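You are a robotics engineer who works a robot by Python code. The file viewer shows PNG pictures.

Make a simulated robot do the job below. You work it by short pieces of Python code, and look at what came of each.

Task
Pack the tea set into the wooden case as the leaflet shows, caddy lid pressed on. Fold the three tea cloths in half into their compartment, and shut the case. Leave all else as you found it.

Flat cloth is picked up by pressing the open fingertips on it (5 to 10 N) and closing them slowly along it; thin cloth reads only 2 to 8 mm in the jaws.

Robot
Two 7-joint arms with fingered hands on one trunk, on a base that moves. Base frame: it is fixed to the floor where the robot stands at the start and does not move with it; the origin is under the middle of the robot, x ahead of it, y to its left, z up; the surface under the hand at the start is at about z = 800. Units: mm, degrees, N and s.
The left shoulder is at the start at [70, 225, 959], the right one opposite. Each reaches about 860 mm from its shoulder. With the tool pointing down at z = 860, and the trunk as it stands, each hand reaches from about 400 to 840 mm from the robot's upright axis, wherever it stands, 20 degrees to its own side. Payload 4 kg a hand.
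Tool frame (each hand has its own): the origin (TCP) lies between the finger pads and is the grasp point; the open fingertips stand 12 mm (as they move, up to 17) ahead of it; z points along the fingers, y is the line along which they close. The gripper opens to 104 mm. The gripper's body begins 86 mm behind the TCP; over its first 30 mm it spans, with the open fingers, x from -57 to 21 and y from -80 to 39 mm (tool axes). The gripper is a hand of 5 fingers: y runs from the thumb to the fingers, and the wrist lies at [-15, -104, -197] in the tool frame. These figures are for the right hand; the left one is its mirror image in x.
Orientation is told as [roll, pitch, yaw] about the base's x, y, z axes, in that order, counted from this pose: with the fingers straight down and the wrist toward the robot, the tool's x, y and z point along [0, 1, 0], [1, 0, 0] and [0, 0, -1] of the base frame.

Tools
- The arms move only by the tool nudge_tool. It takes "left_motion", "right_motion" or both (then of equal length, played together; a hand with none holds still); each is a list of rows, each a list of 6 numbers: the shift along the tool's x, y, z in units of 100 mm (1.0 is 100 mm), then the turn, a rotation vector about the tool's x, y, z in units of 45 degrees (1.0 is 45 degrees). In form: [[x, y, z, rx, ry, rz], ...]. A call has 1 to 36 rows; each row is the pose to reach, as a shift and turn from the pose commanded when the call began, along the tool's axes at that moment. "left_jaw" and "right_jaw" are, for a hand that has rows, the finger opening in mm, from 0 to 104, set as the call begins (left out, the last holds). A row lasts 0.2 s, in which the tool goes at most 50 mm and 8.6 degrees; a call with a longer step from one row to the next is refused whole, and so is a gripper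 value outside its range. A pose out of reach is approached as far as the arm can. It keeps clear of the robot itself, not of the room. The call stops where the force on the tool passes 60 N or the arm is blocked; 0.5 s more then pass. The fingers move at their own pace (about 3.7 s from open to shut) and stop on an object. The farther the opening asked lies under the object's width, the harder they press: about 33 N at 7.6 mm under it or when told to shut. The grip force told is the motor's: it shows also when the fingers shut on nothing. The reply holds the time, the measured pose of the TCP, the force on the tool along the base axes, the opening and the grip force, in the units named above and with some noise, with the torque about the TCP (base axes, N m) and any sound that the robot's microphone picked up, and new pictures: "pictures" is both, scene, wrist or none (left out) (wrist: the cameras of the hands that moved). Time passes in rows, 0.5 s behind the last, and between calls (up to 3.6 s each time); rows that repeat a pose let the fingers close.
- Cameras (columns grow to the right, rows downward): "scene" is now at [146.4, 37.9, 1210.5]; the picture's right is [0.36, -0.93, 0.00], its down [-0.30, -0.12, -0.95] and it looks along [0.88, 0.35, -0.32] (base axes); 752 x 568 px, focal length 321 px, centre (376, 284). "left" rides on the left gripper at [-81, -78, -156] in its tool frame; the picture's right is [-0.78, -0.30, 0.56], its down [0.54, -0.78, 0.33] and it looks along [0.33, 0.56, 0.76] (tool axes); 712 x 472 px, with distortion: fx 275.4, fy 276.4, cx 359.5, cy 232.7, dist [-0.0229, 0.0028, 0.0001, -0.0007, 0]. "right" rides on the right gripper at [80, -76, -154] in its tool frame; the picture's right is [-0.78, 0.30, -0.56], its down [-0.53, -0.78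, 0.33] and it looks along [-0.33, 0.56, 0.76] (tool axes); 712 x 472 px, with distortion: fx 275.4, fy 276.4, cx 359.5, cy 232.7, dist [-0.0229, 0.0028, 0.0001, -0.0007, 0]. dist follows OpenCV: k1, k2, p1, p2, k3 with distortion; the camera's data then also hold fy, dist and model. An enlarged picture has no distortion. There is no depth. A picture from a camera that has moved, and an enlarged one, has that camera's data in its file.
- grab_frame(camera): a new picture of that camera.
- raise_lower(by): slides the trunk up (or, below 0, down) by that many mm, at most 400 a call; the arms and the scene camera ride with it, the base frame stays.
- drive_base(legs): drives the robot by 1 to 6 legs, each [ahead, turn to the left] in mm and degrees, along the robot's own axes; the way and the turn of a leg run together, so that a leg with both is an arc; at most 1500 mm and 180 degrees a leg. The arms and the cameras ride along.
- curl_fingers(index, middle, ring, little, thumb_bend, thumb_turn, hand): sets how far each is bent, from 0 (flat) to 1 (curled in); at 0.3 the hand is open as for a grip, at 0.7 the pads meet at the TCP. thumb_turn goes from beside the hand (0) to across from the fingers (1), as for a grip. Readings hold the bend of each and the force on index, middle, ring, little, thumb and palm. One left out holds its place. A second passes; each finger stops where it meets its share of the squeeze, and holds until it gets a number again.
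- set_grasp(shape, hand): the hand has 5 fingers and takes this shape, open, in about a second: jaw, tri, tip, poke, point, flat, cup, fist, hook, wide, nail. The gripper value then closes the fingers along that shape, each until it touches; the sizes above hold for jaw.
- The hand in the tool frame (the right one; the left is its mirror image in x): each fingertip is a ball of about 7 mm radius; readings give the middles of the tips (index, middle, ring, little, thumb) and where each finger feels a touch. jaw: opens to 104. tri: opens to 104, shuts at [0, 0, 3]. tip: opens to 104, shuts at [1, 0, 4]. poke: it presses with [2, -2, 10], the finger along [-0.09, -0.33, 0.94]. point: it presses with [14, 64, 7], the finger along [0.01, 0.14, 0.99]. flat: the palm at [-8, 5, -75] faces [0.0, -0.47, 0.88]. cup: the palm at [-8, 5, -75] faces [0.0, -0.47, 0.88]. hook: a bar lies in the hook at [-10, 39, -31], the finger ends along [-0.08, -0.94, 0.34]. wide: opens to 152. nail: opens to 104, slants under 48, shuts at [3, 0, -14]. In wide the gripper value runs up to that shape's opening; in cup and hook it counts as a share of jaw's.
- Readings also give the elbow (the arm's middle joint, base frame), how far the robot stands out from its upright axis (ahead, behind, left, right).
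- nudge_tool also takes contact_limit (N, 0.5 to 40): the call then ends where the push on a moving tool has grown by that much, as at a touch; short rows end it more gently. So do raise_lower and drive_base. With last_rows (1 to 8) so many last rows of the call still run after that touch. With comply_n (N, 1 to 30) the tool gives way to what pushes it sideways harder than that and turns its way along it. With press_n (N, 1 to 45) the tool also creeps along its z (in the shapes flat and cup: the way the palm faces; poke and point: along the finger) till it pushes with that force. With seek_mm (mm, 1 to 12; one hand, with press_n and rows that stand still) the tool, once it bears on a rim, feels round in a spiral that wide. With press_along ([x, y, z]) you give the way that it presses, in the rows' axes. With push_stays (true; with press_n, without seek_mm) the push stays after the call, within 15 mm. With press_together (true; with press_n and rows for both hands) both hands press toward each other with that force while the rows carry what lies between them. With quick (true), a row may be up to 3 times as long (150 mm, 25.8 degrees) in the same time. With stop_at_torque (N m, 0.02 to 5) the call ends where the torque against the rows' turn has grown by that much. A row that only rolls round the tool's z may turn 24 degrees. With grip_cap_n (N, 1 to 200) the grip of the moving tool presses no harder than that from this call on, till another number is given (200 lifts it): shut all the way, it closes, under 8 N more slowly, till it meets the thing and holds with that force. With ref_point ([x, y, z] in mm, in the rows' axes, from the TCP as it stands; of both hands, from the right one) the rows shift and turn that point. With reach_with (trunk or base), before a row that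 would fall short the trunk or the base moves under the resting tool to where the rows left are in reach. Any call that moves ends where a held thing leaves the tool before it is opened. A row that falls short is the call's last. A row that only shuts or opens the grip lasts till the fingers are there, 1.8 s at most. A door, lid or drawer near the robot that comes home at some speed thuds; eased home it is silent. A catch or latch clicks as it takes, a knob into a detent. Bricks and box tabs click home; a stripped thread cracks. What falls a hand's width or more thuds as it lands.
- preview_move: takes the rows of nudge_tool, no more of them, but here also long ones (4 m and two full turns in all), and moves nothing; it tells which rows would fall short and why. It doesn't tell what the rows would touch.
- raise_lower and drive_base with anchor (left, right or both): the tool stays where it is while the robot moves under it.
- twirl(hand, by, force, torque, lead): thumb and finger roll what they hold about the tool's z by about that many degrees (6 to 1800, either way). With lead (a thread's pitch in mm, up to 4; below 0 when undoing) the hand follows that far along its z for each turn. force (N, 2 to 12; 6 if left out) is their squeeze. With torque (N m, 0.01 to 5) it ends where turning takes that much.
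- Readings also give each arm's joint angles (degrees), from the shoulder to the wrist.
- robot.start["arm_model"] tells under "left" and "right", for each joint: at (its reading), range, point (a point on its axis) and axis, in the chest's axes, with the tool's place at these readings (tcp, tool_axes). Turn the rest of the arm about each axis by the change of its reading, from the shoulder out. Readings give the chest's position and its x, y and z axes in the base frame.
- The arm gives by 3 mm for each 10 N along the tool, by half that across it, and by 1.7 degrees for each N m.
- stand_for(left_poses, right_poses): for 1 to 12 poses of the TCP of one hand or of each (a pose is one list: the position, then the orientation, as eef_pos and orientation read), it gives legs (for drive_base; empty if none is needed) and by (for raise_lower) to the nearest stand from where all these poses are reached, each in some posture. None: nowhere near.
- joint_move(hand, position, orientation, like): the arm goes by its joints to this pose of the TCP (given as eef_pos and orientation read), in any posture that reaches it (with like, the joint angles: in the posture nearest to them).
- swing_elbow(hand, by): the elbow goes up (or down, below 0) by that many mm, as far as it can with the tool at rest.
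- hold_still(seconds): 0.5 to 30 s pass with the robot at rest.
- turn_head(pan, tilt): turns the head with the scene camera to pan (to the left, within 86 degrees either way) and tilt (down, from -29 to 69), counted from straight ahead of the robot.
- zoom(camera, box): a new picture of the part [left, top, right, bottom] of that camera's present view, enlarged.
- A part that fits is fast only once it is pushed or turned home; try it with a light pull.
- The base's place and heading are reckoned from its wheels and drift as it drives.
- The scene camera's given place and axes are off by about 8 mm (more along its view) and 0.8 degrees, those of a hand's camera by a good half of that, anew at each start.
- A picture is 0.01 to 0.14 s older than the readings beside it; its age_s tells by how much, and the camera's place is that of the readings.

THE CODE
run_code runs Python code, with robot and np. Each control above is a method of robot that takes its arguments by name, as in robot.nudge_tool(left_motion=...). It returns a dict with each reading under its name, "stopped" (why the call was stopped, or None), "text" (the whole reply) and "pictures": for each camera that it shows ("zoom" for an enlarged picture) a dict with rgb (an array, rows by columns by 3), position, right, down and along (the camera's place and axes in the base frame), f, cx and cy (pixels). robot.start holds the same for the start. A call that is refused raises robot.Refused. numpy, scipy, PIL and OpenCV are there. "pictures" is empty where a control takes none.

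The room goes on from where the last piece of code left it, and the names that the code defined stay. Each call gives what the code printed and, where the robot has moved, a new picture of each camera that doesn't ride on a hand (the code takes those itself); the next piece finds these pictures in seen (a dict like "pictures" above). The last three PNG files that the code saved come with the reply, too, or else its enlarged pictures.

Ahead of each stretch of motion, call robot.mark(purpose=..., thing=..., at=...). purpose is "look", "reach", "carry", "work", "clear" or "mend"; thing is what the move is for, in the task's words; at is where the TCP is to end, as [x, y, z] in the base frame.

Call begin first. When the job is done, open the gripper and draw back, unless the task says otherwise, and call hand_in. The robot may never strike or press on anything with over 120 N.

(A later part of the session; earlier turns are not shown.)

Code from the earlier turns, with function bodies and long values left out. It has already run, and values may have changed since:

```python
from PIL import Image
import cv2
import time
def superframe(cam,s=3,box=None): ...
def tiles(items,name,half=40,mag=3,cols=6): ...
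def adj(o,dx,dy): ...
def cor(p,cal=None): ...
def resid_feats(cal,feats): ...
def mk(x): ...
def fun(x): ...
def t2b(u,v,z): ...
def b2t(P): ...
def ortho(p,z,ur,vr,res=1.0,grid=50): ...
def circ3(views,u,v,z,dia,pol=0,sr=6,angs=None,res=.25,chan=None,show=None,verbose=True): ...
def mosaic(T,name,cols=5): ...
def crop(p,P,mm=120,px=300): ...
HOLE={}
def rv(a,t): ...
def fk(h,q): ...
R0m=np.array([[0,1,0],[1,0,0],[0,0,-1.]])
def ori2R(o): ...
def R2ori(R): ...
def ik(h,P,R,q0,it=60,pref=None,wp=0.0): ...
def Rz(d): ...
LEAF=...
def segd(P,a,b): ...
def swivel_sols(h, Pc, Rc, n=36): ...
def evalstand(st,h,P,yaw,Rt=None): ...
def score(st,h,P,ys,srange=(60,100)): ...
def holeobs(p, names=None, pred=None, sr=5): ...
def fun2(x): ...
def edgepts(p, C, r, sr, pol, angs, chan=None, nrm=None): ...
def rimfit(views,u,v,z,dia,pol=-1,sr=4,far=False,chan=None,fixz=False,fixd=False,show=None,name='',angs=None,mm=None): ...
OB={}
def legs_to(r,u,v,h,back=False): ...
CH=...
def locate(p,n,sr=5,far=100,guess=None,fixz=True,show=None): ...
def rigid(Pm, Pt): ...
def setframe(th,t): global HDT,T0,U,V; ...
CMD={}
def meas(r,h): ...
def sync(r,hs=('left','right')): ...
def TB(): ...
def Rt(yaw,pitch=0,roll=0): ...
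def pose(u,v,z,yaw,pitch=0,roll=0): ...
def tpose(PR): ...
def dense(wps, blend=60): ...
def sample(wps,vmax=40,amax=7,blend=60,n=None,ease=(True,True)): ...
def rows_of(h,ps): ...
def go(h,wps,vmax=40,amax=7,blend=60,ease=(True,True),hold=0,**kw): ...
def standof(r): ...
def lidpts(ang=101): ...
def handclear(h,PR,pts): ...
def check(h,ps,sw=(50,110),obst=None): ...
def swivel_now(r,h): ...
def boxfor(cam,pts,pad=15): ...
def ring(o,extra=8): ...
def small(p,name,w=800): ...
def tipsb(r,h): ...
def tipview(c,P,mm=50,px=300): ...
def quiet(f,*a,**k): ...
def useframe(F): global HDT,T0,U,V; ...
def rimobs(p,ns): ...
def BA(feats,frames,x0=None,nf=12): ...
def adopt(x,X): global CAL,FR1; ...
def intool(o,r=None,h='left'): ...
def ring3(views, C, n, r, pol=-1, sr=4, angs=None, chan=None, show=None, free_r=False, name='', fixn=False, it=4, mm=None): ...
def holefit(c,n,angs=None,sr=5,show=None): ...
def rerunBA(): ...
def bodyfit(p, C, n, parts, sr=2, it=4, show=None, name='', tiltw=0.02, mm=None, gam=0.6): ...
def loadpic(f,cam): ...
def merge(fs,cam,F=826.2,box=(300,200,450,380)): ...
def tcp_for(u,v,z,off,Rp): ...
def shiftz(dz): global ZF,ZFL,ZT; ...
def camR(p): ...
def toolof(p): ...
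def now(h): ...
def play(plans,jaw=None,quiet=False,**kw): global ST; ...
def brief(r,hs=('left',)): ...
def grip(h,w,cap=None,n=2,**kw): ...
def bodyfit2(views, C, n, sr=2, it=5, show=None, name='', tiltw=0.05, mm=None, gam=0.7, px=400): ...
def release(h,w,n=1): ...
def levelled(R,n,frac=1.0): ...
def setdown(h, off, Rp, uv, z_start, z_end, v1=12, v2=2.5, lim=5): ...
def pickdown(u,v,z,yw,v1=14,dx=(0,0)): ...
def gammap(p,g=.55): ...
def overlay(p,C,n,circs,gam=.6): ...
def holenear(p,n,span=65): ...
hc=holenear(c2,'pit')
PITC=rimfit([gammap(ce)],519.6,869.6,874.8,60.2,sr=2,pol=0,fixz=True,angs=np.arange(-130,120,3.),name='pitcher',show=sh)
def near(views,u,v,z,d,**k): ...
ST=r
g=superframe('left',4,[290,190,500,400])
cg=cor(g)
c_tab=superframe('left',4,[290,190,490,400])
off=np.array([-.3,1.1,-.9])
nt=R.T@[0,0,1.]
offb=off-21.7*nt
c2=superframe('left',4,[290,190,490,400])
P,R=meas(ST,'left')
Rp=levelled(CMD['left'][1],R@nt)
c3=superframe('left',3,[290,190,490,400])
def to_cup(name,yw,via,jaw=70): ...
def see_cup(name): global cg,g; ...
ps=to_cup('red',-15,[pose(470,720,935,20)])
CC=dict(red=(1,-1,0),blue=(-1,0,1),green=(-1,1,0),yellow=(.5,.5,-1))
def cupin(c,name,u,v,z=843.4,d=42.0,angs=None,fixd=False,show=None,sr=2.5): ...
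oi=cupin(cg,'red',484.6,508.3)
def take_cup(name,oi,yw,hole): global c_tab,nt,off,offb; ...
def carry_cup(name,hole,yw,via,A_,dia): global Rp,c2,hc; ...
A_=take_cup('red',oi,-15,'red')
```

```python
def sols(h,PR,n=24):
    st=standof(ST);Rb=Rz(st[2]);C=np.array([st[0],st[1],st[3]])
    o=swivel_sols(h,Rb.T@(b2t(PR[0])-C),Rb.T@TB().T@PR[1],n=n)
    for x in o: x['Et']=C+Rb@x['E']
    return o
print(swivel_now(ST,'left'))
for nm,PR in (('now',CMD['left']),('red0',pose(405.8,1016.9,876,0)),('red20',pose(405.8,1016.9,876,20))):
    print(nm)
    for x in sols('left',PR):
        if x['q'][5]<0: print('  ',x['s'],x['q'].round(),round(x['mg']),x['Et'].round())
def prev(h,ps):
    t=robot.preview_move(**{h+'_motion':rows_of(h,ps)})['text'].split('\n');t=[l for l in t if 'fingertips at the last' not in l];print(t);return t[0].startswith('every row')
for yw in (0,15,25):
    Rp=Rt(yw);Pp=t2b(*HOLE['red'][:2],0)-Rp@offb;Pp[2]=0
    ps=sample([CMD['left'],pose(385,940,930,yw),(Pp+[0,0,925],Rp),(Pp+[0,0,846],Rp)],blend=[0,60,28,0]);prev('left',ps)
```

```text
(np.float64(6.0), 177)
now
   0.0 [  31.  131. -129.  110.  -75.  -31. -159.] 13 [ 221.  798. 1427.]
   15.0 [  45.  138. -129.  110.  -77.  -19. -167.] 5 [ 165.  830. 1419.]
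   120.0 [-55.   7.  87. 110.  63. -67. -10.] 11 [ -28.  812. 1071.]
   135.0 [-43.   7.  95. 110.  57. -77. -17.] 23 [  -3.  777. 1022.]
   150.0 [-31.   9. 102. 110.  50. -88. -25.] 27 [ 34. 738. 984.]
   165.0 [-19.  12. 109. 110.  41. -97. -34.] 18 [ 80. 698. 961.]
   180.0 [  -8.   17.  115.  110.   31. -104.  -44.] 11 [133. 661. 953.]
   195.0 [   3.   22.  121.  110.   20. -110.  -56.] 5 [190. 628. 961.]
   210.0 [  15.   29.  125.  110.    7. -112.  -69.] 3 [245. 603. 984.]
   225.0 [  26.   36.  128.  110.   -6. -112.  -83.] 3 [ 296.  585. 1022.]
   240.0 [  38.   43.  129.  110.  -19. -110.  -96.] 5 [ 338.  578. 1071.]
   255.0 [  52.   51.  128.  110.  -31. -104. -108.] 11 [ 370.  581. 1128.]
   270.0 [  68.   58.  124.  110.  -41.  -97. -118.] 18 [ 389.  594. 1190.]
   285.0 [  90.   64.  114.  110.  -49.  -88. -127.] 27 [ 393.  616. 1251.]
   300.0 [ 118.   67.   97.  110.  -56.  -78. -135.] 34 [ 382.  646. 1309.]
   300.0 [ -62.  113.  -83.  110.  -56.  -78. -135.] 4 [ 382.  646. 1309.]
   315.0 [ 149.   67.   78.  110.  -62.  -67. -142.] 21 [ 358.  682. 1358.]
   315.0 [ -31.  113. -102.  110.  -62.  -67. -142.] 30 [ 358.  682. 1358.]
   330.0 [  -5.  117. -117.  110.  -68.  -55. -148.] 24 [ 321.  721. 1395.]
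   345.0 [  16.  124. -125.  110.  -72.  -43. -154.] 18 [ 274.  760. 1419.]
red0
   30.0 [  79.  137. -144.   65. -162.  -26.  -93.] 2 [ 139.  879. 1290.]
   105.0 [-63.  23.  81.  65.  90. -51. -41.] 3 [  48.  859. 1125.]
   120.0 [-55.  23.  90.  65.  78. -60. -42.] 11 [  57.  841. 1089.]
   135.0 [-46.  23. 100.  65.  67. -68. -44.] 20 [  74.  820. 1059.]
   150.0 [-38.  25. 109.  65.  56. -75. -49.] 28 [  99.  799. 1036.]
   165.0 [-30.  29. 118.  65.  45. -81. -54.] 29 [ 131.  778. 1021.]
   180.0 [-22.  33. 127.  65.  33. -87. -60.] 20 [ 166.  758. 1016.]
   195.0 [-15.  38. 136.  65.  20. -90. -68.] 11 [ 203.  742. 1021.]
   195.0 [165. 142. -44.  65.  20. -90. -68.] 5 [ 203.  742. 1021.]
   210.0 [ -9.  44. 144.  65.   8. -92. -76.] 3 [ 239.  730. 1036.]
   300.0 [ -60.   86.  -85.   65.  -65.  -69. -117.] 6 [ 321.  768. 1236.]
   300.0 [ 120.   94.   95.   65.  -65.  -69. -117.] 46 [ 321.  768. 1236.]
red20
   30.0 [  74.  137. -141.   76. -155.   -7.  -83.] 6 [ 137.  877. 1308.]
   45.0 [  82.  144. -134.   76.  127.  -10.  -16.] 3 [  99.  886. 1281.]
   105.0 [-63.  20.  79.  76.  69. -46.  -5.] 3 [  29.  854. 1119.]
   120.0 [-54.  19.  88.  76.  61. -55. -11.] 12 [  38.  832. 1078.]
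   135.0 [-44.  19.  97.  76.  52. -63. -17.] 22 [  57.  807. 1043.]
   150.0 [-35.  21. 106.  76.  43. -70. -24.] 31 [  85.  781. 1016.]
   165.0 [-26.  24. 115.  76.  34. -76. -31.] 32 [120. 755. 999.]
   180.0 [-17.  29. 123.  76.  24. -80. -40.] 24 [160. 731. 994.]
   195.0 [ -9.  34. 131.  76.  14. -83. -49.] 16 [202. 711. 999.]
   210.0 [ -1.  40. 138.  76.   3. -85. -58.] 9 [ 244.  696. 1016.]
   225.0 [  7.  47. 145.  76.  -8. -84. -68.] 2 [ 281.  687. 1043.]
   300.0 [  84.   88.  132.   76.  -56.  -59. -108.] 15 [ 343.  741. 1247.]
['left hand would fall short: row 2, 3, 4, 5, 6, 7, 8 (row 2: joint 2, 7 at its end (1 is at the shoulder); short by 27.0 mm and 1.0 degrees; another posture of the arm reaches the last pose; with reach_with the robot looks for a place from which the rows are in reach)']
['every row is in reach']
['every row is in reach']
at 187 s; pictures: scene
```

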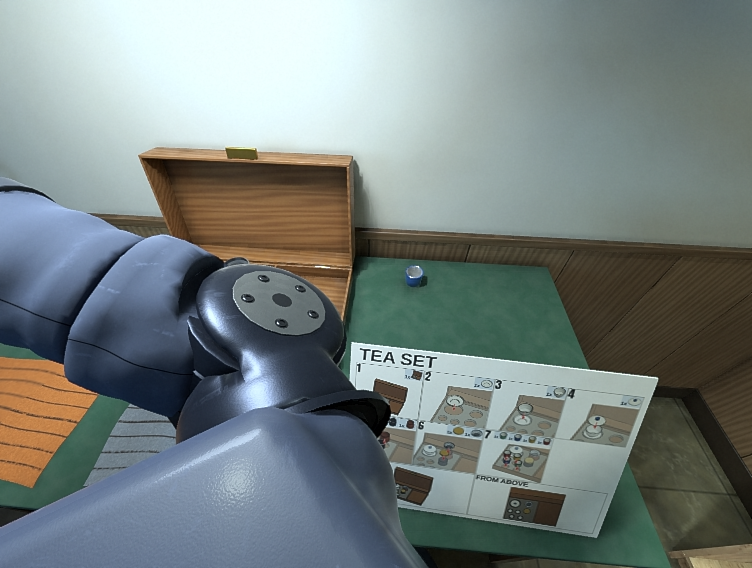

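```python
def hover_cup(hole,yw,via,dia,first=None):
    global c2,hc,Rp
    Rp=Rt(yw);Pp=t2b(*HOLE[hole][:2],0)-Rp@offb;Pp[2]=0
    w=(first or [])+via+[(Pp+[0,0,920],Rp),(Pp+[0,0,876],Rp)]
    ps=sample([CMD['left']]+w,vmax=42,amax=7.5,blend=[0]+[35]*len(first or [])+[100]*len(via)+[28,0]);check('left',ps)
    assert prev('left',ps+[(Pp+[0,0,860],Rp),(Pp+[0,0,844],Rp)])
    r=play({'left':ps});print(r['left_touch'])
    c2=superframe('left',4,[300,200,480,380]);P,R=meas(ST,'left')
    B_=overlay(cor(c2),P+R@off,R@nt,[(0,dia/2),(-40,22.6)])[130:600,80:700]
    hc=holenear(c2,hole);print(HOLE[hole]);return B_
B_=hover_cup('red',22,[pose(380,950,930,18)],oi[3]);Image.fromarray(B_).save('z0.png')
```

```text
rows 8 hand clear 100 (row 7) arm by swivel {} reach 405 528
['every row is in reach']
L tcp [ 407.3 1017.5  875.6   -0.2    0.1   22. ] F(uvz) [ 0.7  2.  -2.4] w 40.9 g 7.8 ff [3.1, 3.4, 0.1, 0.0, 6.1, 0.1] elb [ 119.  883. 1297.] q [  78.  140. -137.   76.  -30.    6.  149.]
t 188.8 stopped:   chest z 1261.0
[[-5.5, 20.9, 4.0], [6.2, 21.6, 3.2], None, None, [-1.8, -25.0, 2.7]]
red c [ 406.6 1016.6  825.7] dia 48.8 med 0.09 in 1.00 n 65
[ 405.8 1016.9  825.7]
at 189 s; pictures: scene, z0.png
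```

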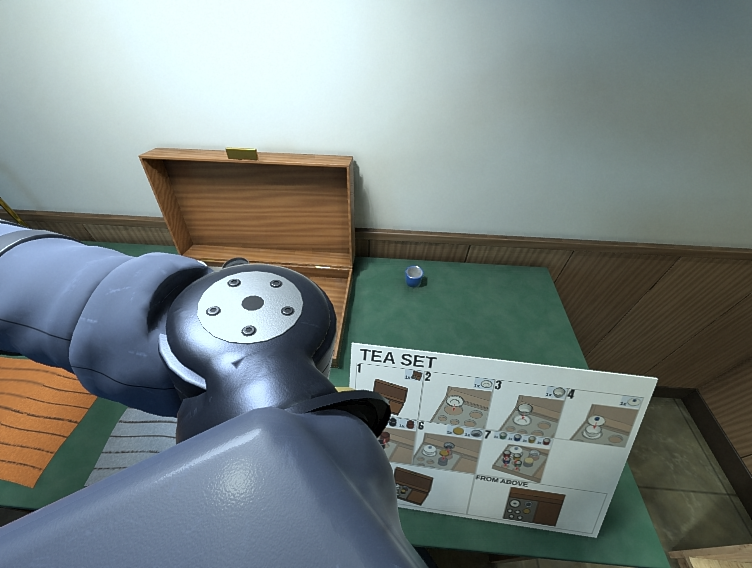

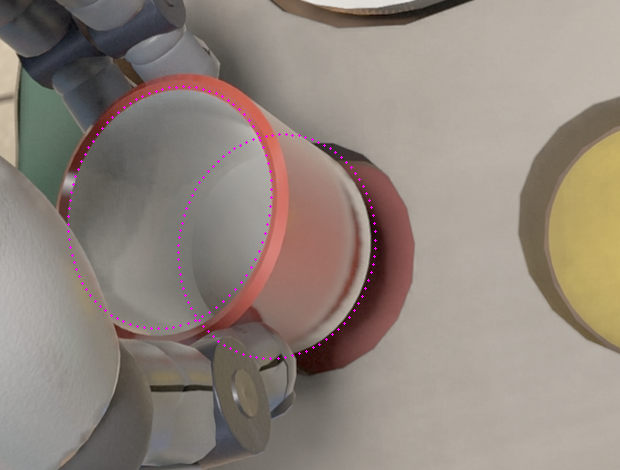

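```python
offb=offb+[-.6,-.3,0];Rp=levelled(CMD['left'][1],meas(ST,'left')[1]@nt)
r=setdown('left',offb,Rp,hc[:2],828,803,v1=5,v2=3)
c3=superframe('left',3,[290,190,490,400]);small(gammap(c3,.7),'z0.png',400)
```

```text
L tcp [ 406.9 1016.6  846.8   -0.2    0.1   22. ] F(uvz) [ 1.   0.1 -0.7] w 40.6 g 7.9 ff [4.0, 4.7, 0.0, 0.1, 8.3, 0.0] elb [ 122.  884. 1271.] q [  84.  140. -141.   72.  -31.    5.  147.]
t 192.2 stopped: stopped in row 9 (left hand): the force on the tool changed by as much as was asked; the c  chest z 1260.9
ref at [ 406.2 1015.6  807.9] [[-5.8, 20.9, 2.6], [6.0, 20.6, 2.9], None, None, [0.2, -24.8, 2.6]]
at 192 s; pictures: scene, z0.png
```

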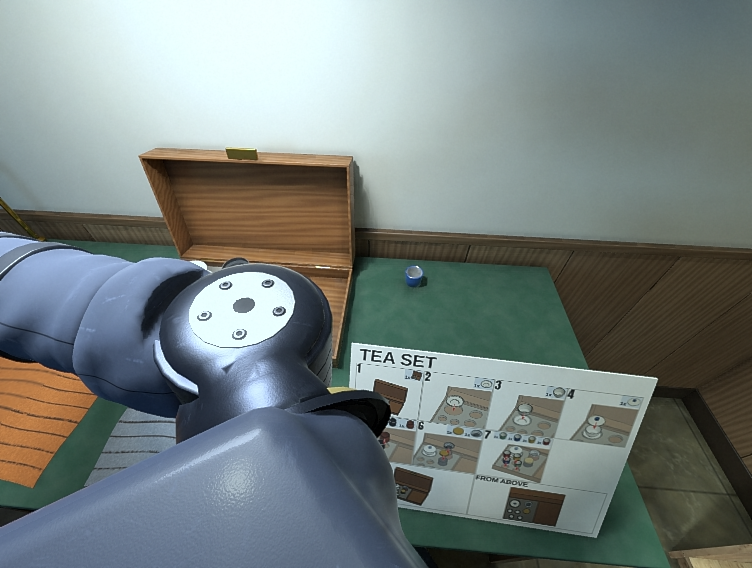

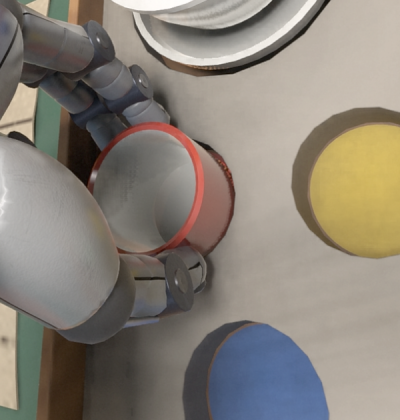

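```python
robot.mark(purpose="clear", thing="red cup", at=list(t2b(400,1010,905)))
r=release('left',59)
for yw,via in ((-90,[pose(370,900,925,10),pose(330,700,925,-50)]),(-70,[pose(370,900,925,10),pose(330,700,925,-45)]),(-110,[pose(370,900,925,10),pose(330,700,925,-60)])):
    print(yw);ps=to_cup('yellow',yw,via);prev('left',ps+[pose(*OB['yellow'][:2],839,yw)])
    print([(int(x['s']),round(x['mg'])) for x in sols('left',pose(*OB['yellow'][:2],880,yw)) if x['s']<=180])
```

```text
L tcp [ 406.9 1016.8  846.4   -0.2    0.1   22. ] F(uvz) [ 0.9  0.2 -0.7] w 59.1 g 0.2 ff [0.1, 0.0, 0.0, 0.0, 0.1, 0.1] elb [ 122.  884. 1271.] q [  84.  140. -141.   72.  -31.    5.  147.]
t 193.7 stopped:   chest z 1261.0
[[-9.0, 35.7, 3.7], [8.5, 37.3, 4.6], [25.3, -8.3, -56.9], [35.4, -7.8, -63.4], [-0.2, -37.8, 2.2]] None
-90
rows 21 hand clear 3 (row 18) arm by swivel {100: 176} reach 260 534
['left hand would fall short: row 7, 8, 9, 10, 11, 12, 13, 14, 15, 16, 17, 18 (row 7: joint 2, 7 at its end (1 is at the shoulder); short by 10.0 mm and 4.0 degrees; another posture of the arm reaches the last pose; with reach_with the robot looks for a place from which the rows are in reach)']
[(0, 7), (0, 7), (15, 7), (15, 7), (30, 7), (30, 7), (45, 6), (45, 6), (105, 4), (105, 4), (120, 7), (120, 7), (135, 7), (135, 7)]
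-70
rows 19 hand clear 17 (row 16) arm by swivel {100: 176} reach 240 534
['left hand would fall short: row 8, 9, 10, 11, 12, 13, 14 (row 8: joint 2, 7 at its end (1 is at the shoulder); short by 24.0 mm and 8.0 degrees; another posture of the arm reaches the last pose; with reach_with the robot looks for a place from which the rows are in reach)']
[(0, 3), (0, 3), (15, 3), (15, 3), (30, 2), (30, 2), (105, 3), (105, 3), (120, 3), (120, 3), (135, 1), (135, 1)]
-110
rows 24 hand clear 4 (row 21) arm by swivel {60: 123, 100: 123} reach 277 534
['left hand would fall short: row 7, 8, 9, 10, 11, 12, 13, 14, 15, 16, 17, 18, 19, 20, 21, 22, 23, 24 (row 7: joint 2, 7 at its end (1 is at the shoulder); short by 8.0 mm and 4.0 degrees; another posture of the arm reaches the last pose; with reach_with the robot looks for a place from which the rows are in reach)']
[(0, 10), (0, 10), (15, 10), (30, 10), (30, 10), (45, 10), (45, 10), (60, 5), (60, 5), (105, 4), (105, 4), (120, 10), (120, 10), (135, 5), (135, 5)]
at 194 s; pictures: scene
```

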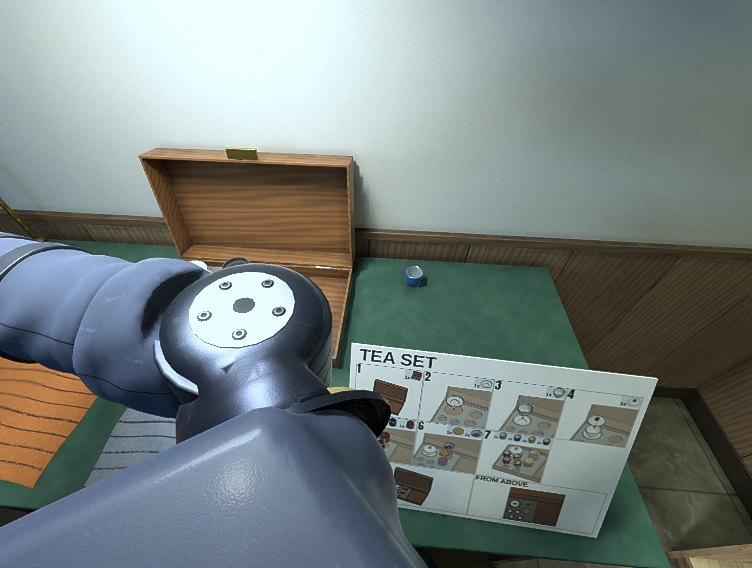

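```python
for yw,via in ((-25,[pose(420,900,935,25),pose(460,600,935,10)]),(-10,[pose(420,900,935,25),pose(460,560,935,10)])):
    ps=to_cup('blue',yw,via);ok=prev('left',ps+[pose(*OB['blue'][:2],839,yw)])
    if ok: break
if ok:
    r=play({'left':ps},jaw=72);print(swivel_now(r,'left'))
    g=superframe('left',4,[290,190,500,400]);cg=cor(g);sh=[];oi=cupin(cg,'blue',*OB['blue'][:2],show=sh);mosaic(sh,'z0.png',1)
```

```text
rows 20 hand clear 9 (row 13) arm by swivel {60: 116, 80: 115, 100: 113} reach 322 534
['every row is in reach']
L tcp [580.6 403.2 881.4   0.    0.  -25. ] F(uvz) [-1.7  0.1 -0.8] w 71.3 g 0.1 ff [0.0, 0.0, 0.0, 0.0, 0.0, 0.0] elb [ 355.  710. 1204.] q [ 13.  81. -37.  92.  44. -42.  62.]
t 198.1 stopped:   chest z 1261.3
(np.float64(78.0), 138)
blue inner c [581.4 403.2 843.4] dia 43.0 med 0.00 in 0.97 n 120
at 198 s; pictures: scene, z0.png
```

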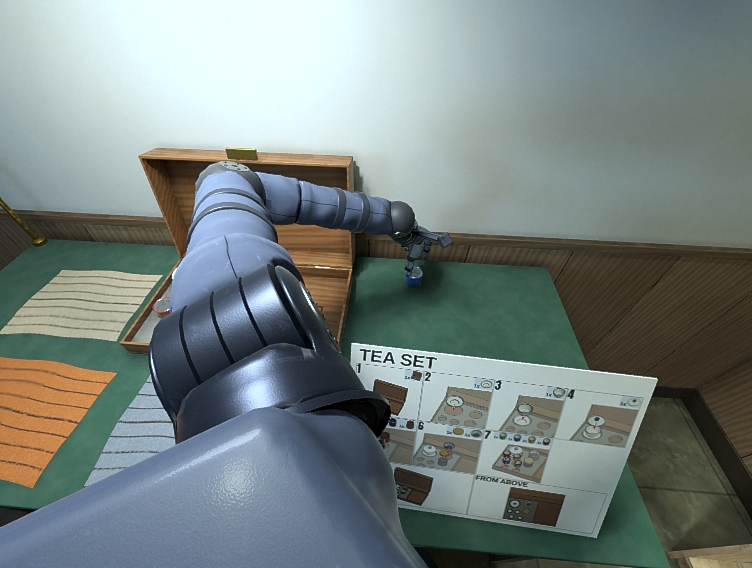

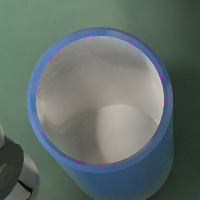

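```python
A_=take_cup('blue',oi,-25,'blu')
u,v,z,_,_,y0=tpose(CMD['left'])
B_=hover_cup('blu',75,[pose(450,500,925,0),pose(375,800,925,60)],oi[3],first=[pose(u-4,v,905,y0)]);Image.fromarray(np.hstack([A_,B_])).save('z0.png')
```

```text
L tcp [581.9 403.1 839.1   0.   -0.1 -25. ] F(uvz) [-1.6 -0.6 -1.5] w 71.3 g 0.0 ff [0.0, 0.0, 0.0, 0.0, 0.1, 0.0] elb [ 352.  701. 1173.] q [ 12.  76. -38.  87.  40. -40.  62.]
t 199.5 stopped:   chest z 1261.2
L tcp [581.8 402.9 839.2   0.   -0.1 -25. ] F(uvz) [-0.9 -0.9 -2.2] w 40.3 g 7.8 ff [3.5, 3.9, 0.0, 0.0, 7.1, 0.0] elb [ 352.  701. 1173.] q [ 12.  76. -38.  87.  40. -40.  62.]
t 201.2 stopped:   chest z 1261.2
[[-8.1, 28.2, 4.0], [8.9, 25.9, 4.5], [24.4, -7.3, -61.6], [35.7, -6.7, -68.6], [0.6, -29.4, 3.0]] [[-5.9, 21.6, 2.1], [7.1, 22.6, 3.0], None, None, [-1.1, -24.3, 2.6]]
blue inner c [581.6 403.2 843.4] dia 43.0 med 0.06 in 0.82 n 90
[ 0.2 -0.3 -4.2]
rows 22 hand clear 46 (row 5) arm by swivel {60: 93, 80: 93, 100: 93} reach 288 484
['every row is in reach']
L tcp [338.8 990.8 874.2   0.1   0.1  74.9] F(uvz) [0.7 0.2 2. ] w 38.6 g 8.0 ff [3.4, 3.9, 0.1, 0.1, 7.5, 0.1] elb [ 197.  845. 1362.] q [  55.  129. -138.   98.   38.  -30.  149.]
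t 206.1 stopped:   chest z 1261.2
[[-6.7, 22.2, 4.0], [7.1, 22.1, 4.0], None, None, [-0.6, -23.8, 2.9]]
blu c [339.5 990.9 825.7] dia 48.8 med 0.10 in 1.00 n 65
[339.  990.5 825.7]
at 206 s; pictures: scene, z0.png
```

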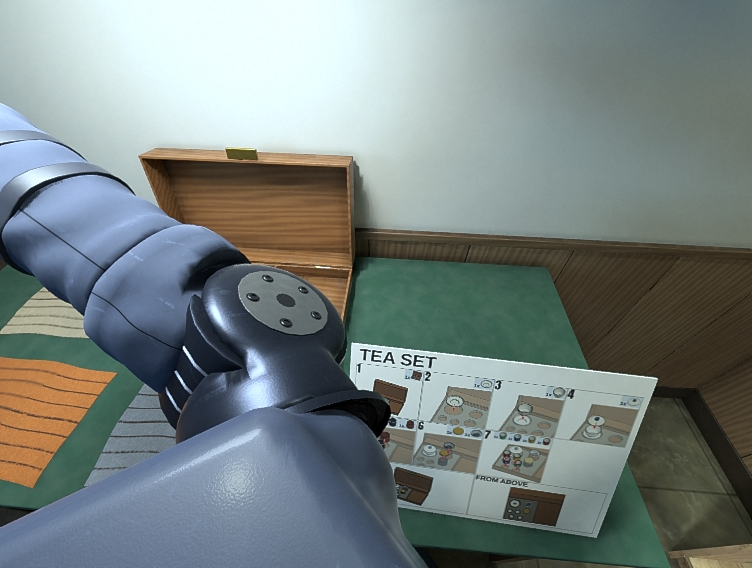

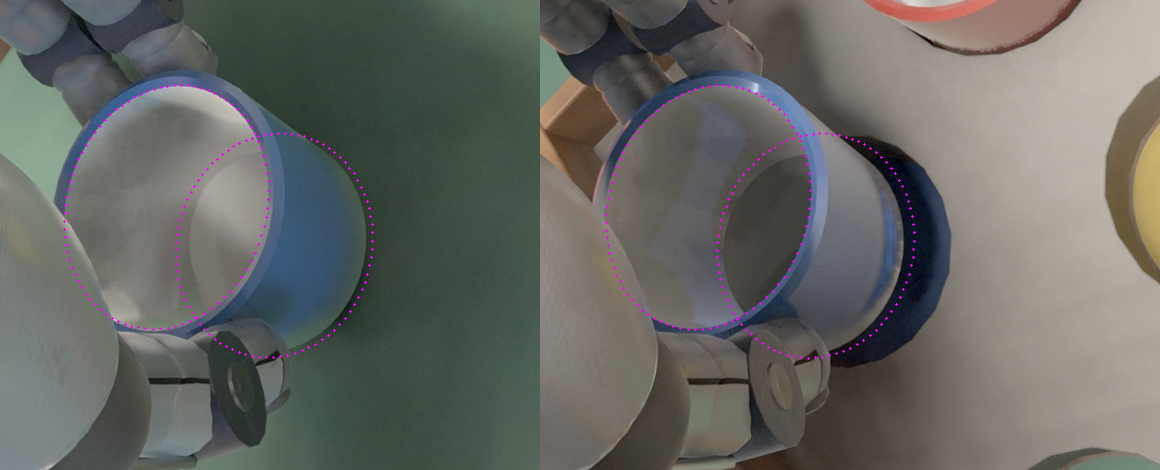

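```python
offb=offb+[.7,.3,0];Rp=levelled(CMD['left'][1],meas(ST,'left')[1]@nt)
r=setdown('left',offb,Rp,hc[:2],828,803,v1=5,v2=3)
zb_=b2t(meas(r,'left')[0]+meas(r,'left')[1]@offb)[2];assert zb_<810.5
c3=superframe('left',3,[290,190,490,400]);small(gammap(c3,.7),'z0.png',400)
robot.mark(purpose="clear", thing="blue cup", at=list(t2b(339,990,905)))
r=release('left',62)
for yw,via in ((-100,[pose(380,820,930,55),pose(400,600,925,-40)]),(-95,[pose(400,800,930,55),pose(420,560,925,-40)])):
    ps=to_cup('green',yw,via);ok=prev('left',ps+[pose(*OB['green'][:2],839,yw)])
    if ok: break
```

```text
L tcp [340.9 990.8 846.2   0.    0.1  74.9] F(uvz) [ 1.6 -0.3  0.5] w 41.2 g 8.2 ff [3.8, 4.0, 0.0, 0.0, 7.5, 0.1] elb [ 188.  857. 1331.] q [  64.  129. -143.   95.   38.  -33.  146.]
t 209.7 stopped: stopped in row 9 (left hand): the force on the tool changed by as much as was asked; the c  chest z 1260.5
ref at [340.  990.9 807.6] [[-7.5, 22.1, 2.6], [6.9, 20.9, 3.5], None, None, [-1.1, -24.6, 2.3]]
L tcp [341.2 990.9 845.5   0.    0.1  74.9] F(uvz) [ 1.8  0.4 -1.3] w 61.1 g 0.1 ff [0.1, 0.1, 0.1, 0.1, 0.0, 0.0] elb [ 188.  857. 1331.] q [  64.  129. -143.   95.   38.  -33.  146.]
t 211.2 stopped:   chest z 1260.6
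[[-8.8, 37.7, 3.6], [7.8, 37.3, 4.0], [24.6, -5.6, -57.5], [36.8, -7.9, -62.7], [-1.4, -38.7, 2.2]] None
rows 30 hand clear 46 (row 27) arm by swivel {60: 108, 80: 108, 100: 107} reach 298 454
['every row is in reach']
at 211 s; pictures: scene, z0.png
```

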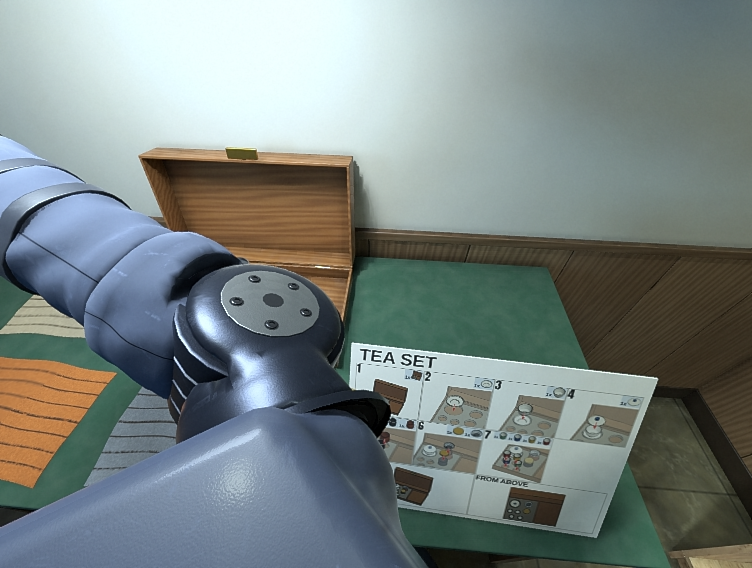

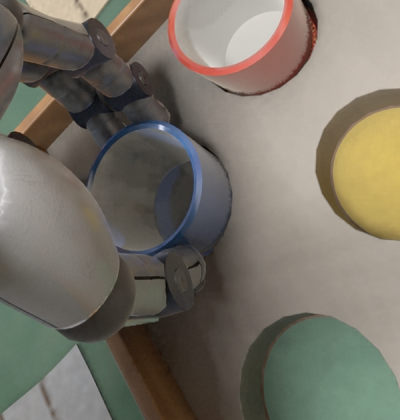

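```python
r=play({'left':ps},jaw=70);print(swivel_now(r,'left'));assert 'out of reach' not in r['text'] and not r['stopped']
g=superframe('left',4,[290,190,500,400]);cg=cor(g);oi=cupin(cg,'green',*OB['green'][:2]);assert abs(oi[3]-42.8)<1
A_=take_cup('green',oi,-100,'grn')
u,v,z,_,_,y0=tpose(CMD['left'])
B_=hover_cup('grn',75,[pose(400,590,925,-45),pose(375,790,925,55)],oi[3],first=[pose(u+4,v+2,905,y0)]);Image.fromarray(np.hstack([A_,B_])).save('z0.png')
```

```text
L tcp [ 309.7  494.3  880.8    0.    -0.1 -100. ] F(uvz) [-2.8  0.9 -3.7] w 68.3 g 0.1 ff [0.1, 0.1, 0.0, 0.1, 0.1, 0.0] elb [ 304.  779. 1325.] q [ 40. 108. -96. 125. -39.  10.  92.]
t 217.7 stopped:   chest z 1261.5
(np.float64(42.0), 109)
green inner c [309.1 493.7 843.4] dia 43.0 med 0.00 in 1.00 n 120
L tcp [ 309.1  493.3  839.6    0.    -0.1 -100. ] F(uvz) [-4.   2.2 -4.7] w 68.3 g 0.1 ff [0.1, 0.0, 0.0, 0.0, 0.0, 0.0] elb [ 318.  772. 1290.] q [  49.  102. -108.  120.  -33.    7.   84.]
t 219.4 stopped:   chest z 1261.5
L tcp [ 309.6  493.4  839.3    0.    -0.1 -100. ] F(uvz) [-3.7  1.1 -5.3] w 40.9 g 8.0 ff [3.8, 3.3, 0.1, 0.1, 7.0, 0.0] elb [ 318.  772. 1290.] q [  49.  102. -108.  120.  -33.    7.   84.]
t 221.1 stopped:   chest z 1261.5
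[[-8.8, 26.3, 3.6], [9.3, 26.1, 4.2], [25.0, -6.1, -62.3], [35.8, -6.7, -67.8], [-0.1, -29.7, 3.3]] [[-8.4, 20.5, 3.9], [7.7, 20.8, 3.3], None, None, [-1.5, -25.4, 2.6]]
green inner c [309.1 493.1 843.4] dia 43.0 med 0.09 in 1.00 n 90
[-0.4  0.4 -4.1]
rows 30 hand clear 50 (row 1) arm by swivel {60: 108, 80: 108, 100: 107} reach 290 392
['every row is in reach']
L tcp [339.6 910.9 874.5   0.   -0.1  75.1] F(uvz) [3.3 2.  0.7] w 40.3 g 7.6 ff [3.9, 3.8, 0.1, 0.0, 7.5, 0.0] elb [ 180.  854. 1356.] q [  59.  132. -131.  112.   37.  -47.  148.]
t 227.6 stopped:   chest z 1260.5
[[-7.1, 20.6, 3.2], [7.7, 21.0, 3.0], None, None, [0.6, -25.4, 3.4]]
grn c [340.2 910.8 825.6] dia 48.8 med 0.10 in 1.00 n 65
[339.6 910.4 825.6]
at 228 s; pictures: scene, z0.png
```

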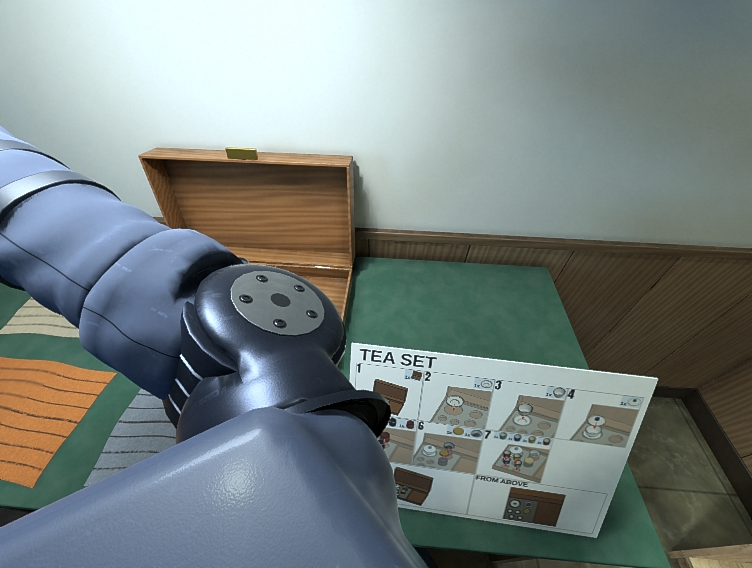

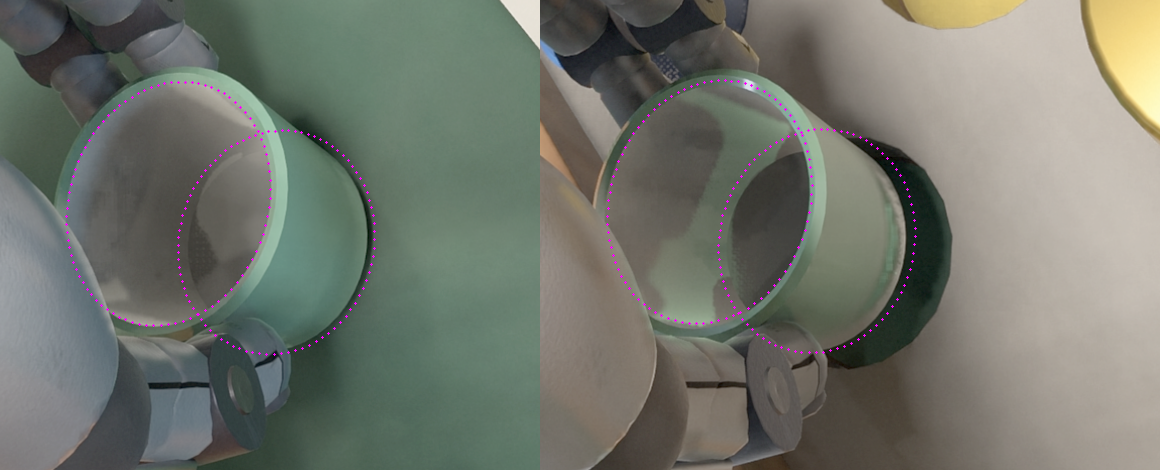

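```python
offb=offb+[.5,-.3,0];Rp=levelled(CMD['left'][1],meas(ST,'left')[1]@nt)
r=setdown('left',offb,Rp,hc[:2],828,803,v1=5,v2=3)
zb_=b2t(meas(r,'left')[0]+meas(r,'left')[1]@offb)[2];assert zb_<810.5
robot.mark(purpose="clear", thing="green cup", at=list(t2b(339,910,905)))
r=release('left',60)
c3=superframe('left',2,[230,130,560,472]);small(gammap(c3,.7),'z0.png',500)
# outline of the cloths from the head camera as it stands
SS4=superframe('scene',3,[0,230,200,520]);Image.fromarray(ortho(cor(SS4),802,(0,600),(950,1500),res=1,grid=50)).save('z1.png')
```

```text
L tcp [340.  910.7 846.4  -0.1  -0.1  75.1] F(uvz) [-0.1  1.9  0.1] w 41.2 g 7.5 ff [4.1, 3.8, 0.1, 0.0, 7.9, 0.0] elb [ 192.  856. 1332.] q [  64.  128. -137.  108.   34.  -47.  151.]
t 231.1 stopped: stopped in row 9 (left hand): the force on the tool changed by as much as was asked; the c  chest z 1260.5
ref at [339.9 910.8 807.7] [[-7.7, 21.0, 3.0], [7.9, 21.4, 3.2], None, None, [-0.4, -25.0, 1.1]]
L tcp [340.5 910.8 845.1   0.   -0.1  75.1] F(uvz) [-0.5  0.7 -2.2] w 59.4 g 0.1 ff [0.0, 0.2, 0.0, 0.0, 0.1, 0.0] elb [ 192.  856. 1331.] q [  64.  128. -137.  108.   34.  -47.  151.]
t 232.6 stopped:   chest z 1260.5
[[-9.1, 36.9, 4.1], [8.1, 36.5, 4.0], [25.1, -6.2, -57.1], [36.1, -8.5, -64.2], [0.8, -37.7, 3.1]] None
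at 233 s; pictures: scene, z0.png, z1.png
```

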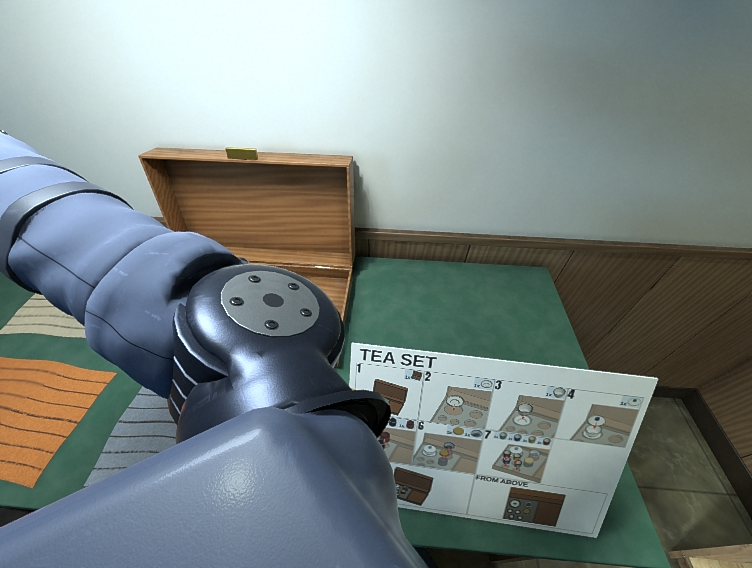

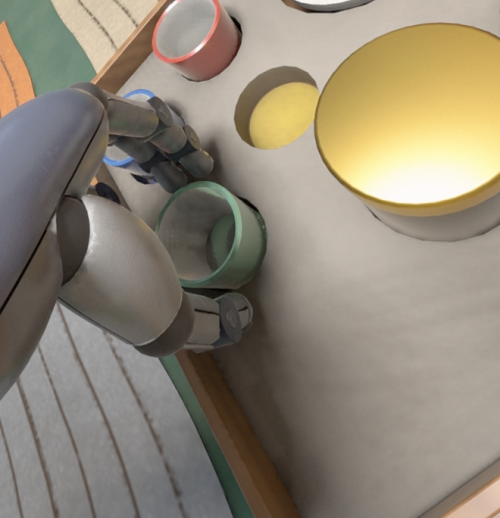

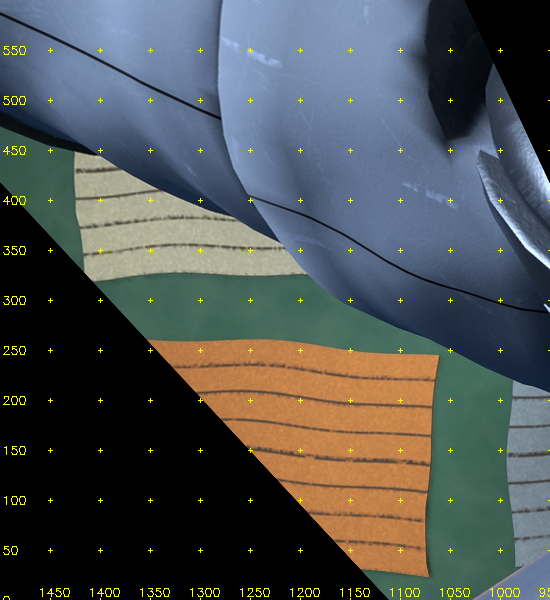

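```python
def Rc(h,tilt=0,yaw=0,lean=0):
    # table-frame rotation for the cloth pinch: closing line along v
    return Rz(yaw)@rv(np.array([1.,0,0]),np.radians(lean))@rv(np.array([0,1.,0]),np.radians(-tilt))@Rz(90 if h=='right' else -90)@R0m
def bestsol(st,h,P,R,srange=(45,170)):
    Rb=Rz(st[2]);C=np.array([st[0],st[1],st[3]])
    o=[x for x in swivel_sols(h,Rb.T@(np.array(P)-C),Rb.T@R,n=18) if srange[0]<=x['s']<=srange[1]]
    if not o: return (-1,0,0,0)
    x=max(o,key=lambda x:x['mg']);return (round(min(x['mg'],(638-x['d'])/2)),int(x['s']),round(x['d']),len(o))
def pairscore(st,uc,vs,zs,far,tilt,sp=75):
    out=[]
    for v,z in zip(vs,zs):
        for h in ('left','right'):
            out.append(bestsol(st,h,(uc+(sp if h==far else -sp),v,z),Rc(h,tilt)))
    return out
t=time.time()
for far in ('left','right'):
  for tilt in (0,20):
    for nm,uc,vs,zs,vv in (('comp',435,(600,735),(940,822),(600,700,800,900)),('beige',438,(1272,1272),(812,960),(1000,1100,1200))):
        res=[]
        for v0 in vv:
            for hd_ in (-30,-15,0,15,30):
                for zc in (1130,1200):
                    st=(-150,v0,hd_,zc);a=pairscore(st,uc,vs,zs,far,tilt);res.append((min(x[0] for x in a),st))
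        res.sort(key=lambda x:-x[0]);print(far,tilt,nm,[(s_,st[1:]) for s_,st in res[:7] if s_>0])
print(time.time()-t)
```

```text
left 0 comp [(24, (700, -15, 1130)), (22, (700, -15, 1200)), (13, (800, -30, 1130)), (11, (900, -30, 1130)), (10, (600, 0, 1130)), (10, (800, -30, 1200)), (10, (900, -30, 1200))]
left 0 beige [(17, (1200, -15, 1130)), (15, (1200, -15, 1200)), (8, (1100, 0, 1130)), (8, (1200, 0, 1130))]
left 20 comp [(37, (800, -15, 1130)), (36, (900, -30, 1130)), (35, (800, -15, 1200)), (34, (600, 0, 1130)), (34, (900, -30, 1200)), (33, (600, 0, 1200)), (31, (700, -15, 1130))]
left 20 beige [(41, (1200, 0, 1130)), (31, (1200, 0, 1200)), (28, (1100, 0, 1130)), (26, (1100, 0, 1200)), (25, (1200, -15, 1130)), (23, (1200, -15, 1200)), (11, (1100, 15, 1130))]
right 0 comp [(16, (600, 15, 1130)), (14, (700, 15, 1130)), (14, (700, 15, 1200)), (10, (800, 0, 1130)), (8, (600, 15, 1200)), (6, (600, 30, 1130)), (6, (600, 30, 1200))]
right 0 beige [(24, (1200, 15, 1130)), (22, (1100, 30, 1130)), (15, (1200, 15, 1200)), (13, (1100, 30, 1200)), (13, (1200, 30, 1130)), (12, (1000, 30, 1130)), (10, (1200, 30, 1200))]
right 20 comp [(36, (600, 15, 1130)), (36, (600, 15, 1200)), (33, (700, 0, 1130)), (24, (700, 0, 1200)), (24, (800, 0, 1200)), (23, (800, 0, 1130)), (21, (700, 15, 1130))]
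right 20 beige [(46, (1200, 15, 1130)), (44, (1200, 15, 1200)), (39, (1000, 30, 1130)), (36, (1100, 30, 1130)), (35, (1100, 15, 1130)), (33, (1100, 30, 1200)), (29, (1000, 30, 1200))]
5.213205814361572
at 233 s; pictures: none, as the robot has not moved
```

```python
t=time.time()
for u0,v0 in ((-150,850),(-150,920),(-190,850)):
  for far,tilt in (('left',20),('left',10)):
    print(u0,v0,far,tilt)
    for nm,uc,vs,zs,hds in (('comp',435,(600,735),(940,822),(-40,-30,-20,-10)),('blue',146,(835,835),(812,990),(-40,-30,-20,-10,0)),('orange',148,(1220,1220),(812,990),(0,15,30,45))):
        res=[]
        for hd_ in hds:
            for zc in (1150,1220,1290,1360):
                st=(u0,v0,hd_,zc);a=pairscore(st,uc,vs,zs,far,tilt);res.append((min(x[0] for x in a),st))
        res.sort(key=lambda x:-x[0]);print('   ',nm,[(s_,st[2:]) for s_,st in res[:6] if s_>0])
print(time.time()-t)
```

```text
-150 850 left 20
    comp [(33, (-20, 1150)), (30, (-30, 1150)), (30, (-20, 1220)), (28, (-30, 1220)), (24, (-30, 1290)), (22, (-20, 1290))]
    blue [(6, (-20, 1360)), (3, (-10, 1360)), (1, (-30, 1360))]
    orange [(27, (45, 1150)), (27, (45, 1290)), (26, (45, 1220)), (14, (30, 1290)), (14, (30, 1360)), (13, (30, 1150))]
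-150 850 left 10
    comp [(25, (-30, 1150)), (22, (-30, 1220)), (19, (-20, 1150)), (17, (-20, 1220)), (16, (-30, 1290)), (10, (-20, 1290))]
    blue [(10, (-20, 1360)), (6, (-10, 1360)), (4, (-30, 1360)), (3, (-20, 1290)), (1, (0, 1360))]
    orange [(29, (45, 1150)), (29, (45, 1220)), (17, (30, 1150)), (17, (30, 1220)), (17, (30, 1290)), (17, (45, 1290))]
-150 920 left 20
    comp [(32, (-30, 1150)), (29, (-30, 1220)), (22, (-40, 1150)), (21, (-30, 1290)), (19, (-40, 1220)), (12, (-20, 1150))]
    blue [(7, (-30, 1360)), (4, (-20, 1360)), (1, (-40, 1360))]
    orange [(25, (30, 1360)), (23, (45, 1360)), (22, (30, 1290)), (20, (30, 1150)), (20, (30, 1220)), (18, (45, 1290))]
-150 920 left 10
    comp [(19, (-30, 1150)), (16, (-30, 1220)), (10, (-40, 1150)), (10, (-30, 1290)), (7, (-40, 1220))]
    blue [(10, (-30, 1360)), (8, (-20, 1360)), (4, (-40, 1360)), (2, (-30, 1290)), (2, (-10, 1360)), (1, (-20, 1290))]
    orange [(28, (30, 1360)), (26, (30, 1290)), (25, (30, 1150)), (25, (30, 1220)), (17, (45, 1290)), (16, (15, 1360))]
-190 850 left 20
    comp [(24, (-30, 1150)), (21, (-30, 1220)), (17, (-20, 1150)), (14, (-20, 1220)), (12, (-30, 1290)), (7, (-40, 1150))]
    blue [(12, (-20, 1360)), (8, (-10, 1360)), (6, (-30, 1360)), (5, (-20, 1290)), (3, (0, 1360)), (1, (-40, 1360))]
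    orange [(29, (45, 1150)), (28, (45, 1220)), (18, (30, 1150)), (18, (30, 1220)), (18, (30, 1290)), (16, (30, 1360))]
-190 850 left 10
    comp [(17, (-30, 1150)), (11, (-30, 1220)), (3, (-20, 1150))]
    blue [(16, (-20, 1360)), (12, (-10, 1360)), (10, (-30, 1360)), (10, (-20, 1290)), (7, (-20, 1150)), (6, (-20, 1220))]
    orange [(26, (45, 1150)), (22, (30, 1150)), (22, (30, 1220)), (21, (30, 1290)), (15, (45, 1220)), (10, (30, 1360))]
7.959808826446533
at 233 s; pictures: none, as the robot has not moved
```

```python
def showsols(st,h,P,R,ss=(80,100,120,140)):
    Rb=Rz(st[2]);C=np.array([st[0],st[1],st[3]])
    o=[x for x in swivel_sols(h,Rb.T@(np.array(P)-C),Rb.T@R,n=18) if int(x['s']) in ss and x['q'][5]<0 and x['q'][1]<95]
    for x in o:
        S,E,W=[C+Rb@x[k] for k in 'SEW'];print('     ',h[0],int(x['s']),x['q'].round().astype(int),'mg',round(x['mg']),'d',round(x['d']),'E',E.round().astype(int),'leaf',round(min(segd(LEAF,S,E)-65,segd(LEAF,E,W)-50)))
for nm,st,uc,v,z in (('blue',(-350,960,-25,1200),146,835,812),('orange',(-350,960,25,1200),148,1220,812),('comp hi',(-150,867,-25,1200),435,600,940),('comp lo',(-150,867,-25,1200),435,735,822),('beige',(-150,1180,-10,1200),438,1272,812)):
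    print(nm,st)
    for h in ('left','right'): showsols(st,h,(uc+(75 if h=='left' else -75),v,z),Rc(h,15),ss=(80,120))
print('yellow');showsols((-350,960,-25,1200),'left',(202,590,839),Rz(-45)@R0m);showsols((-350,960,-25,1200),'right',(202,590,839),Rz(-35)@R0m)
print('hole');showsols((-350,960,-25,1200),'left',(406,947,847),Rz(0)@R0m);showsols((-350,960,-25,1200),'right',(406,947,847),Rz(0)@R0m)
```

```text
blue (-350, 960, -25, 1200)
      l 80 [  76   42 -105   94   63  -28   -4] mg 42 d 466 E [ 121 1216 1132] leaf 372
      l 120 [ 40  36 -53  94  54 -55 -27] mg 50 d 466 E [  55 1222  997] leaf 372
      r 80 [  79   20 -111   96   96  -30  -54] mg 36 d 459 E [-143  509 1133] leaf 182
      r 120 [ 49  21 -72  96  73 -60 -58] mg 44 d 459 E [-206  535  996] leaf 183
orange (-350, 960, 25, 1200)
      l 80 [  76    8 -104   40  135  -57 -106] mg 29 d 614 E [-103 1350 1115] leaf 757
      l 120 [  63    6  -64   40   94  -69 -100] mg 29 d 614 E [-120 1335 1056] leaf 757
      r 80 [  79   17 -113   99   36  -42   41] mg 34 d 445 E [ 126  846 1133] leaf 280
      r 120 [ 49  19 -75  99  32 -60   8] mg 42 d 445 E [ 65 806 993] leaf 234
comp hi (-150, 867, -25, 1200)
      l 80 [  89   17 -102   59  100  -40  -31] mg 40 d 578 E [ 332  976 1190] leaf 285
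      l 120 [ 70  14 -61  59  67 -60 -34] mg 37 d 578 E [ 314  968 1097] leaf 285
      r 80 [  90   26 -102   76  128  -54  -85] mg 36 d 528 E [  39  388 1197] leaf 44
      r 120 [ 65  23 -59  76  93 -78 -76] mg 37 d 528 E [  30  412 1075] leaf -5
comp lo (-150, 867, -25, 1200)
      l 80 [  77   36 -102   73   95  -29  -38] mg 45 d 539 E [ 329 1089 1133] leaf 372
      l 120 [ 50  31 -54  73  67 -53 -44] mg 54 d 539 E [ 284 1086 1023] leaf 372
      r 80 [  79   11 -108   73  117  -38  -75] mg 34 d 538 E [  91  460 1133] leaf -23
      r 120 [ 56  10 -70  73  82 -61 -70] mg 33 d 538 E [  51  481 1022] leaf -22
beige (-150, 1180, -10, 1200)
      l 80 [ 74  40 -99  68 119 -38 -77] mg 45 d 554 E [ 242 1542 1125] leaf 852
      l 120 [ 48  34 -49  68  82 -60 -72] mg 55 d 554 E [ 203 1523 1023] leaf 852
      r 80 [  79    0 -111   74   88  -28  -30] mg 23 d 535 E [ 200  911 1128] leaf 334
      r 120 [ 56   1 -77  74  64 -52 -40] mg 24 d 535 E [ 152  910 1016] leaf 328
yellow
      l 80 [  80   -3 -107   54   59  -45   56] mg 20 d 589 E [  84  964 1136] leaf 112
      l 100 [ 71  -2 -89  54  47 -53  48] mg 21 d 589 E [  77  973 1094] leaf 112
      l 120 [ 63  -4 -71  54  34 -58  40] mg 19 d 589 E [  58  974 1055] leaf 112
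      l 140 [ 55  -8 -54  54  21 -63  30] mg 15 d 589 E [  30  965 1022] leaf 112
      r 80 [  81   22 -105   78   46  -60   85] mg 42 d 524 E [-148  499 1145] leaf 88
      r 100 [ 68  23 -84  78  35 -69  74] mg 46 d 524 E [-168  503 1084] leaf 88
      r 120 [ 55  20 -64  78  23 -75  62] mg 40 d 524 E [-183  528 1027] leaf 88
      r 140 [ 45  13 -45  78  11 -79  49] mg 36 d 524 E [-190  571  980] leaf 88
hole
      l 80 [  79   39 -101   71   50  -56   76] mg 46 d 545 E [ 128 1199 1147] leaf 406
      l 100 [ 65  39 -75  71  39 -64  66] mg 51 d 545 E [ 112 1204 1091] leaf 406
      l 120 [ 53  34 -51  71  27 -70  55] mg 45 d 545 E [  91 1190 1038] leaf 406
      l 140 [ 44  25 -30  71  14 -74  43] mg 41 d 545 E [  66 1159  995] leaf 406
at 233 s; pictures: none, as the robot has not moved
```

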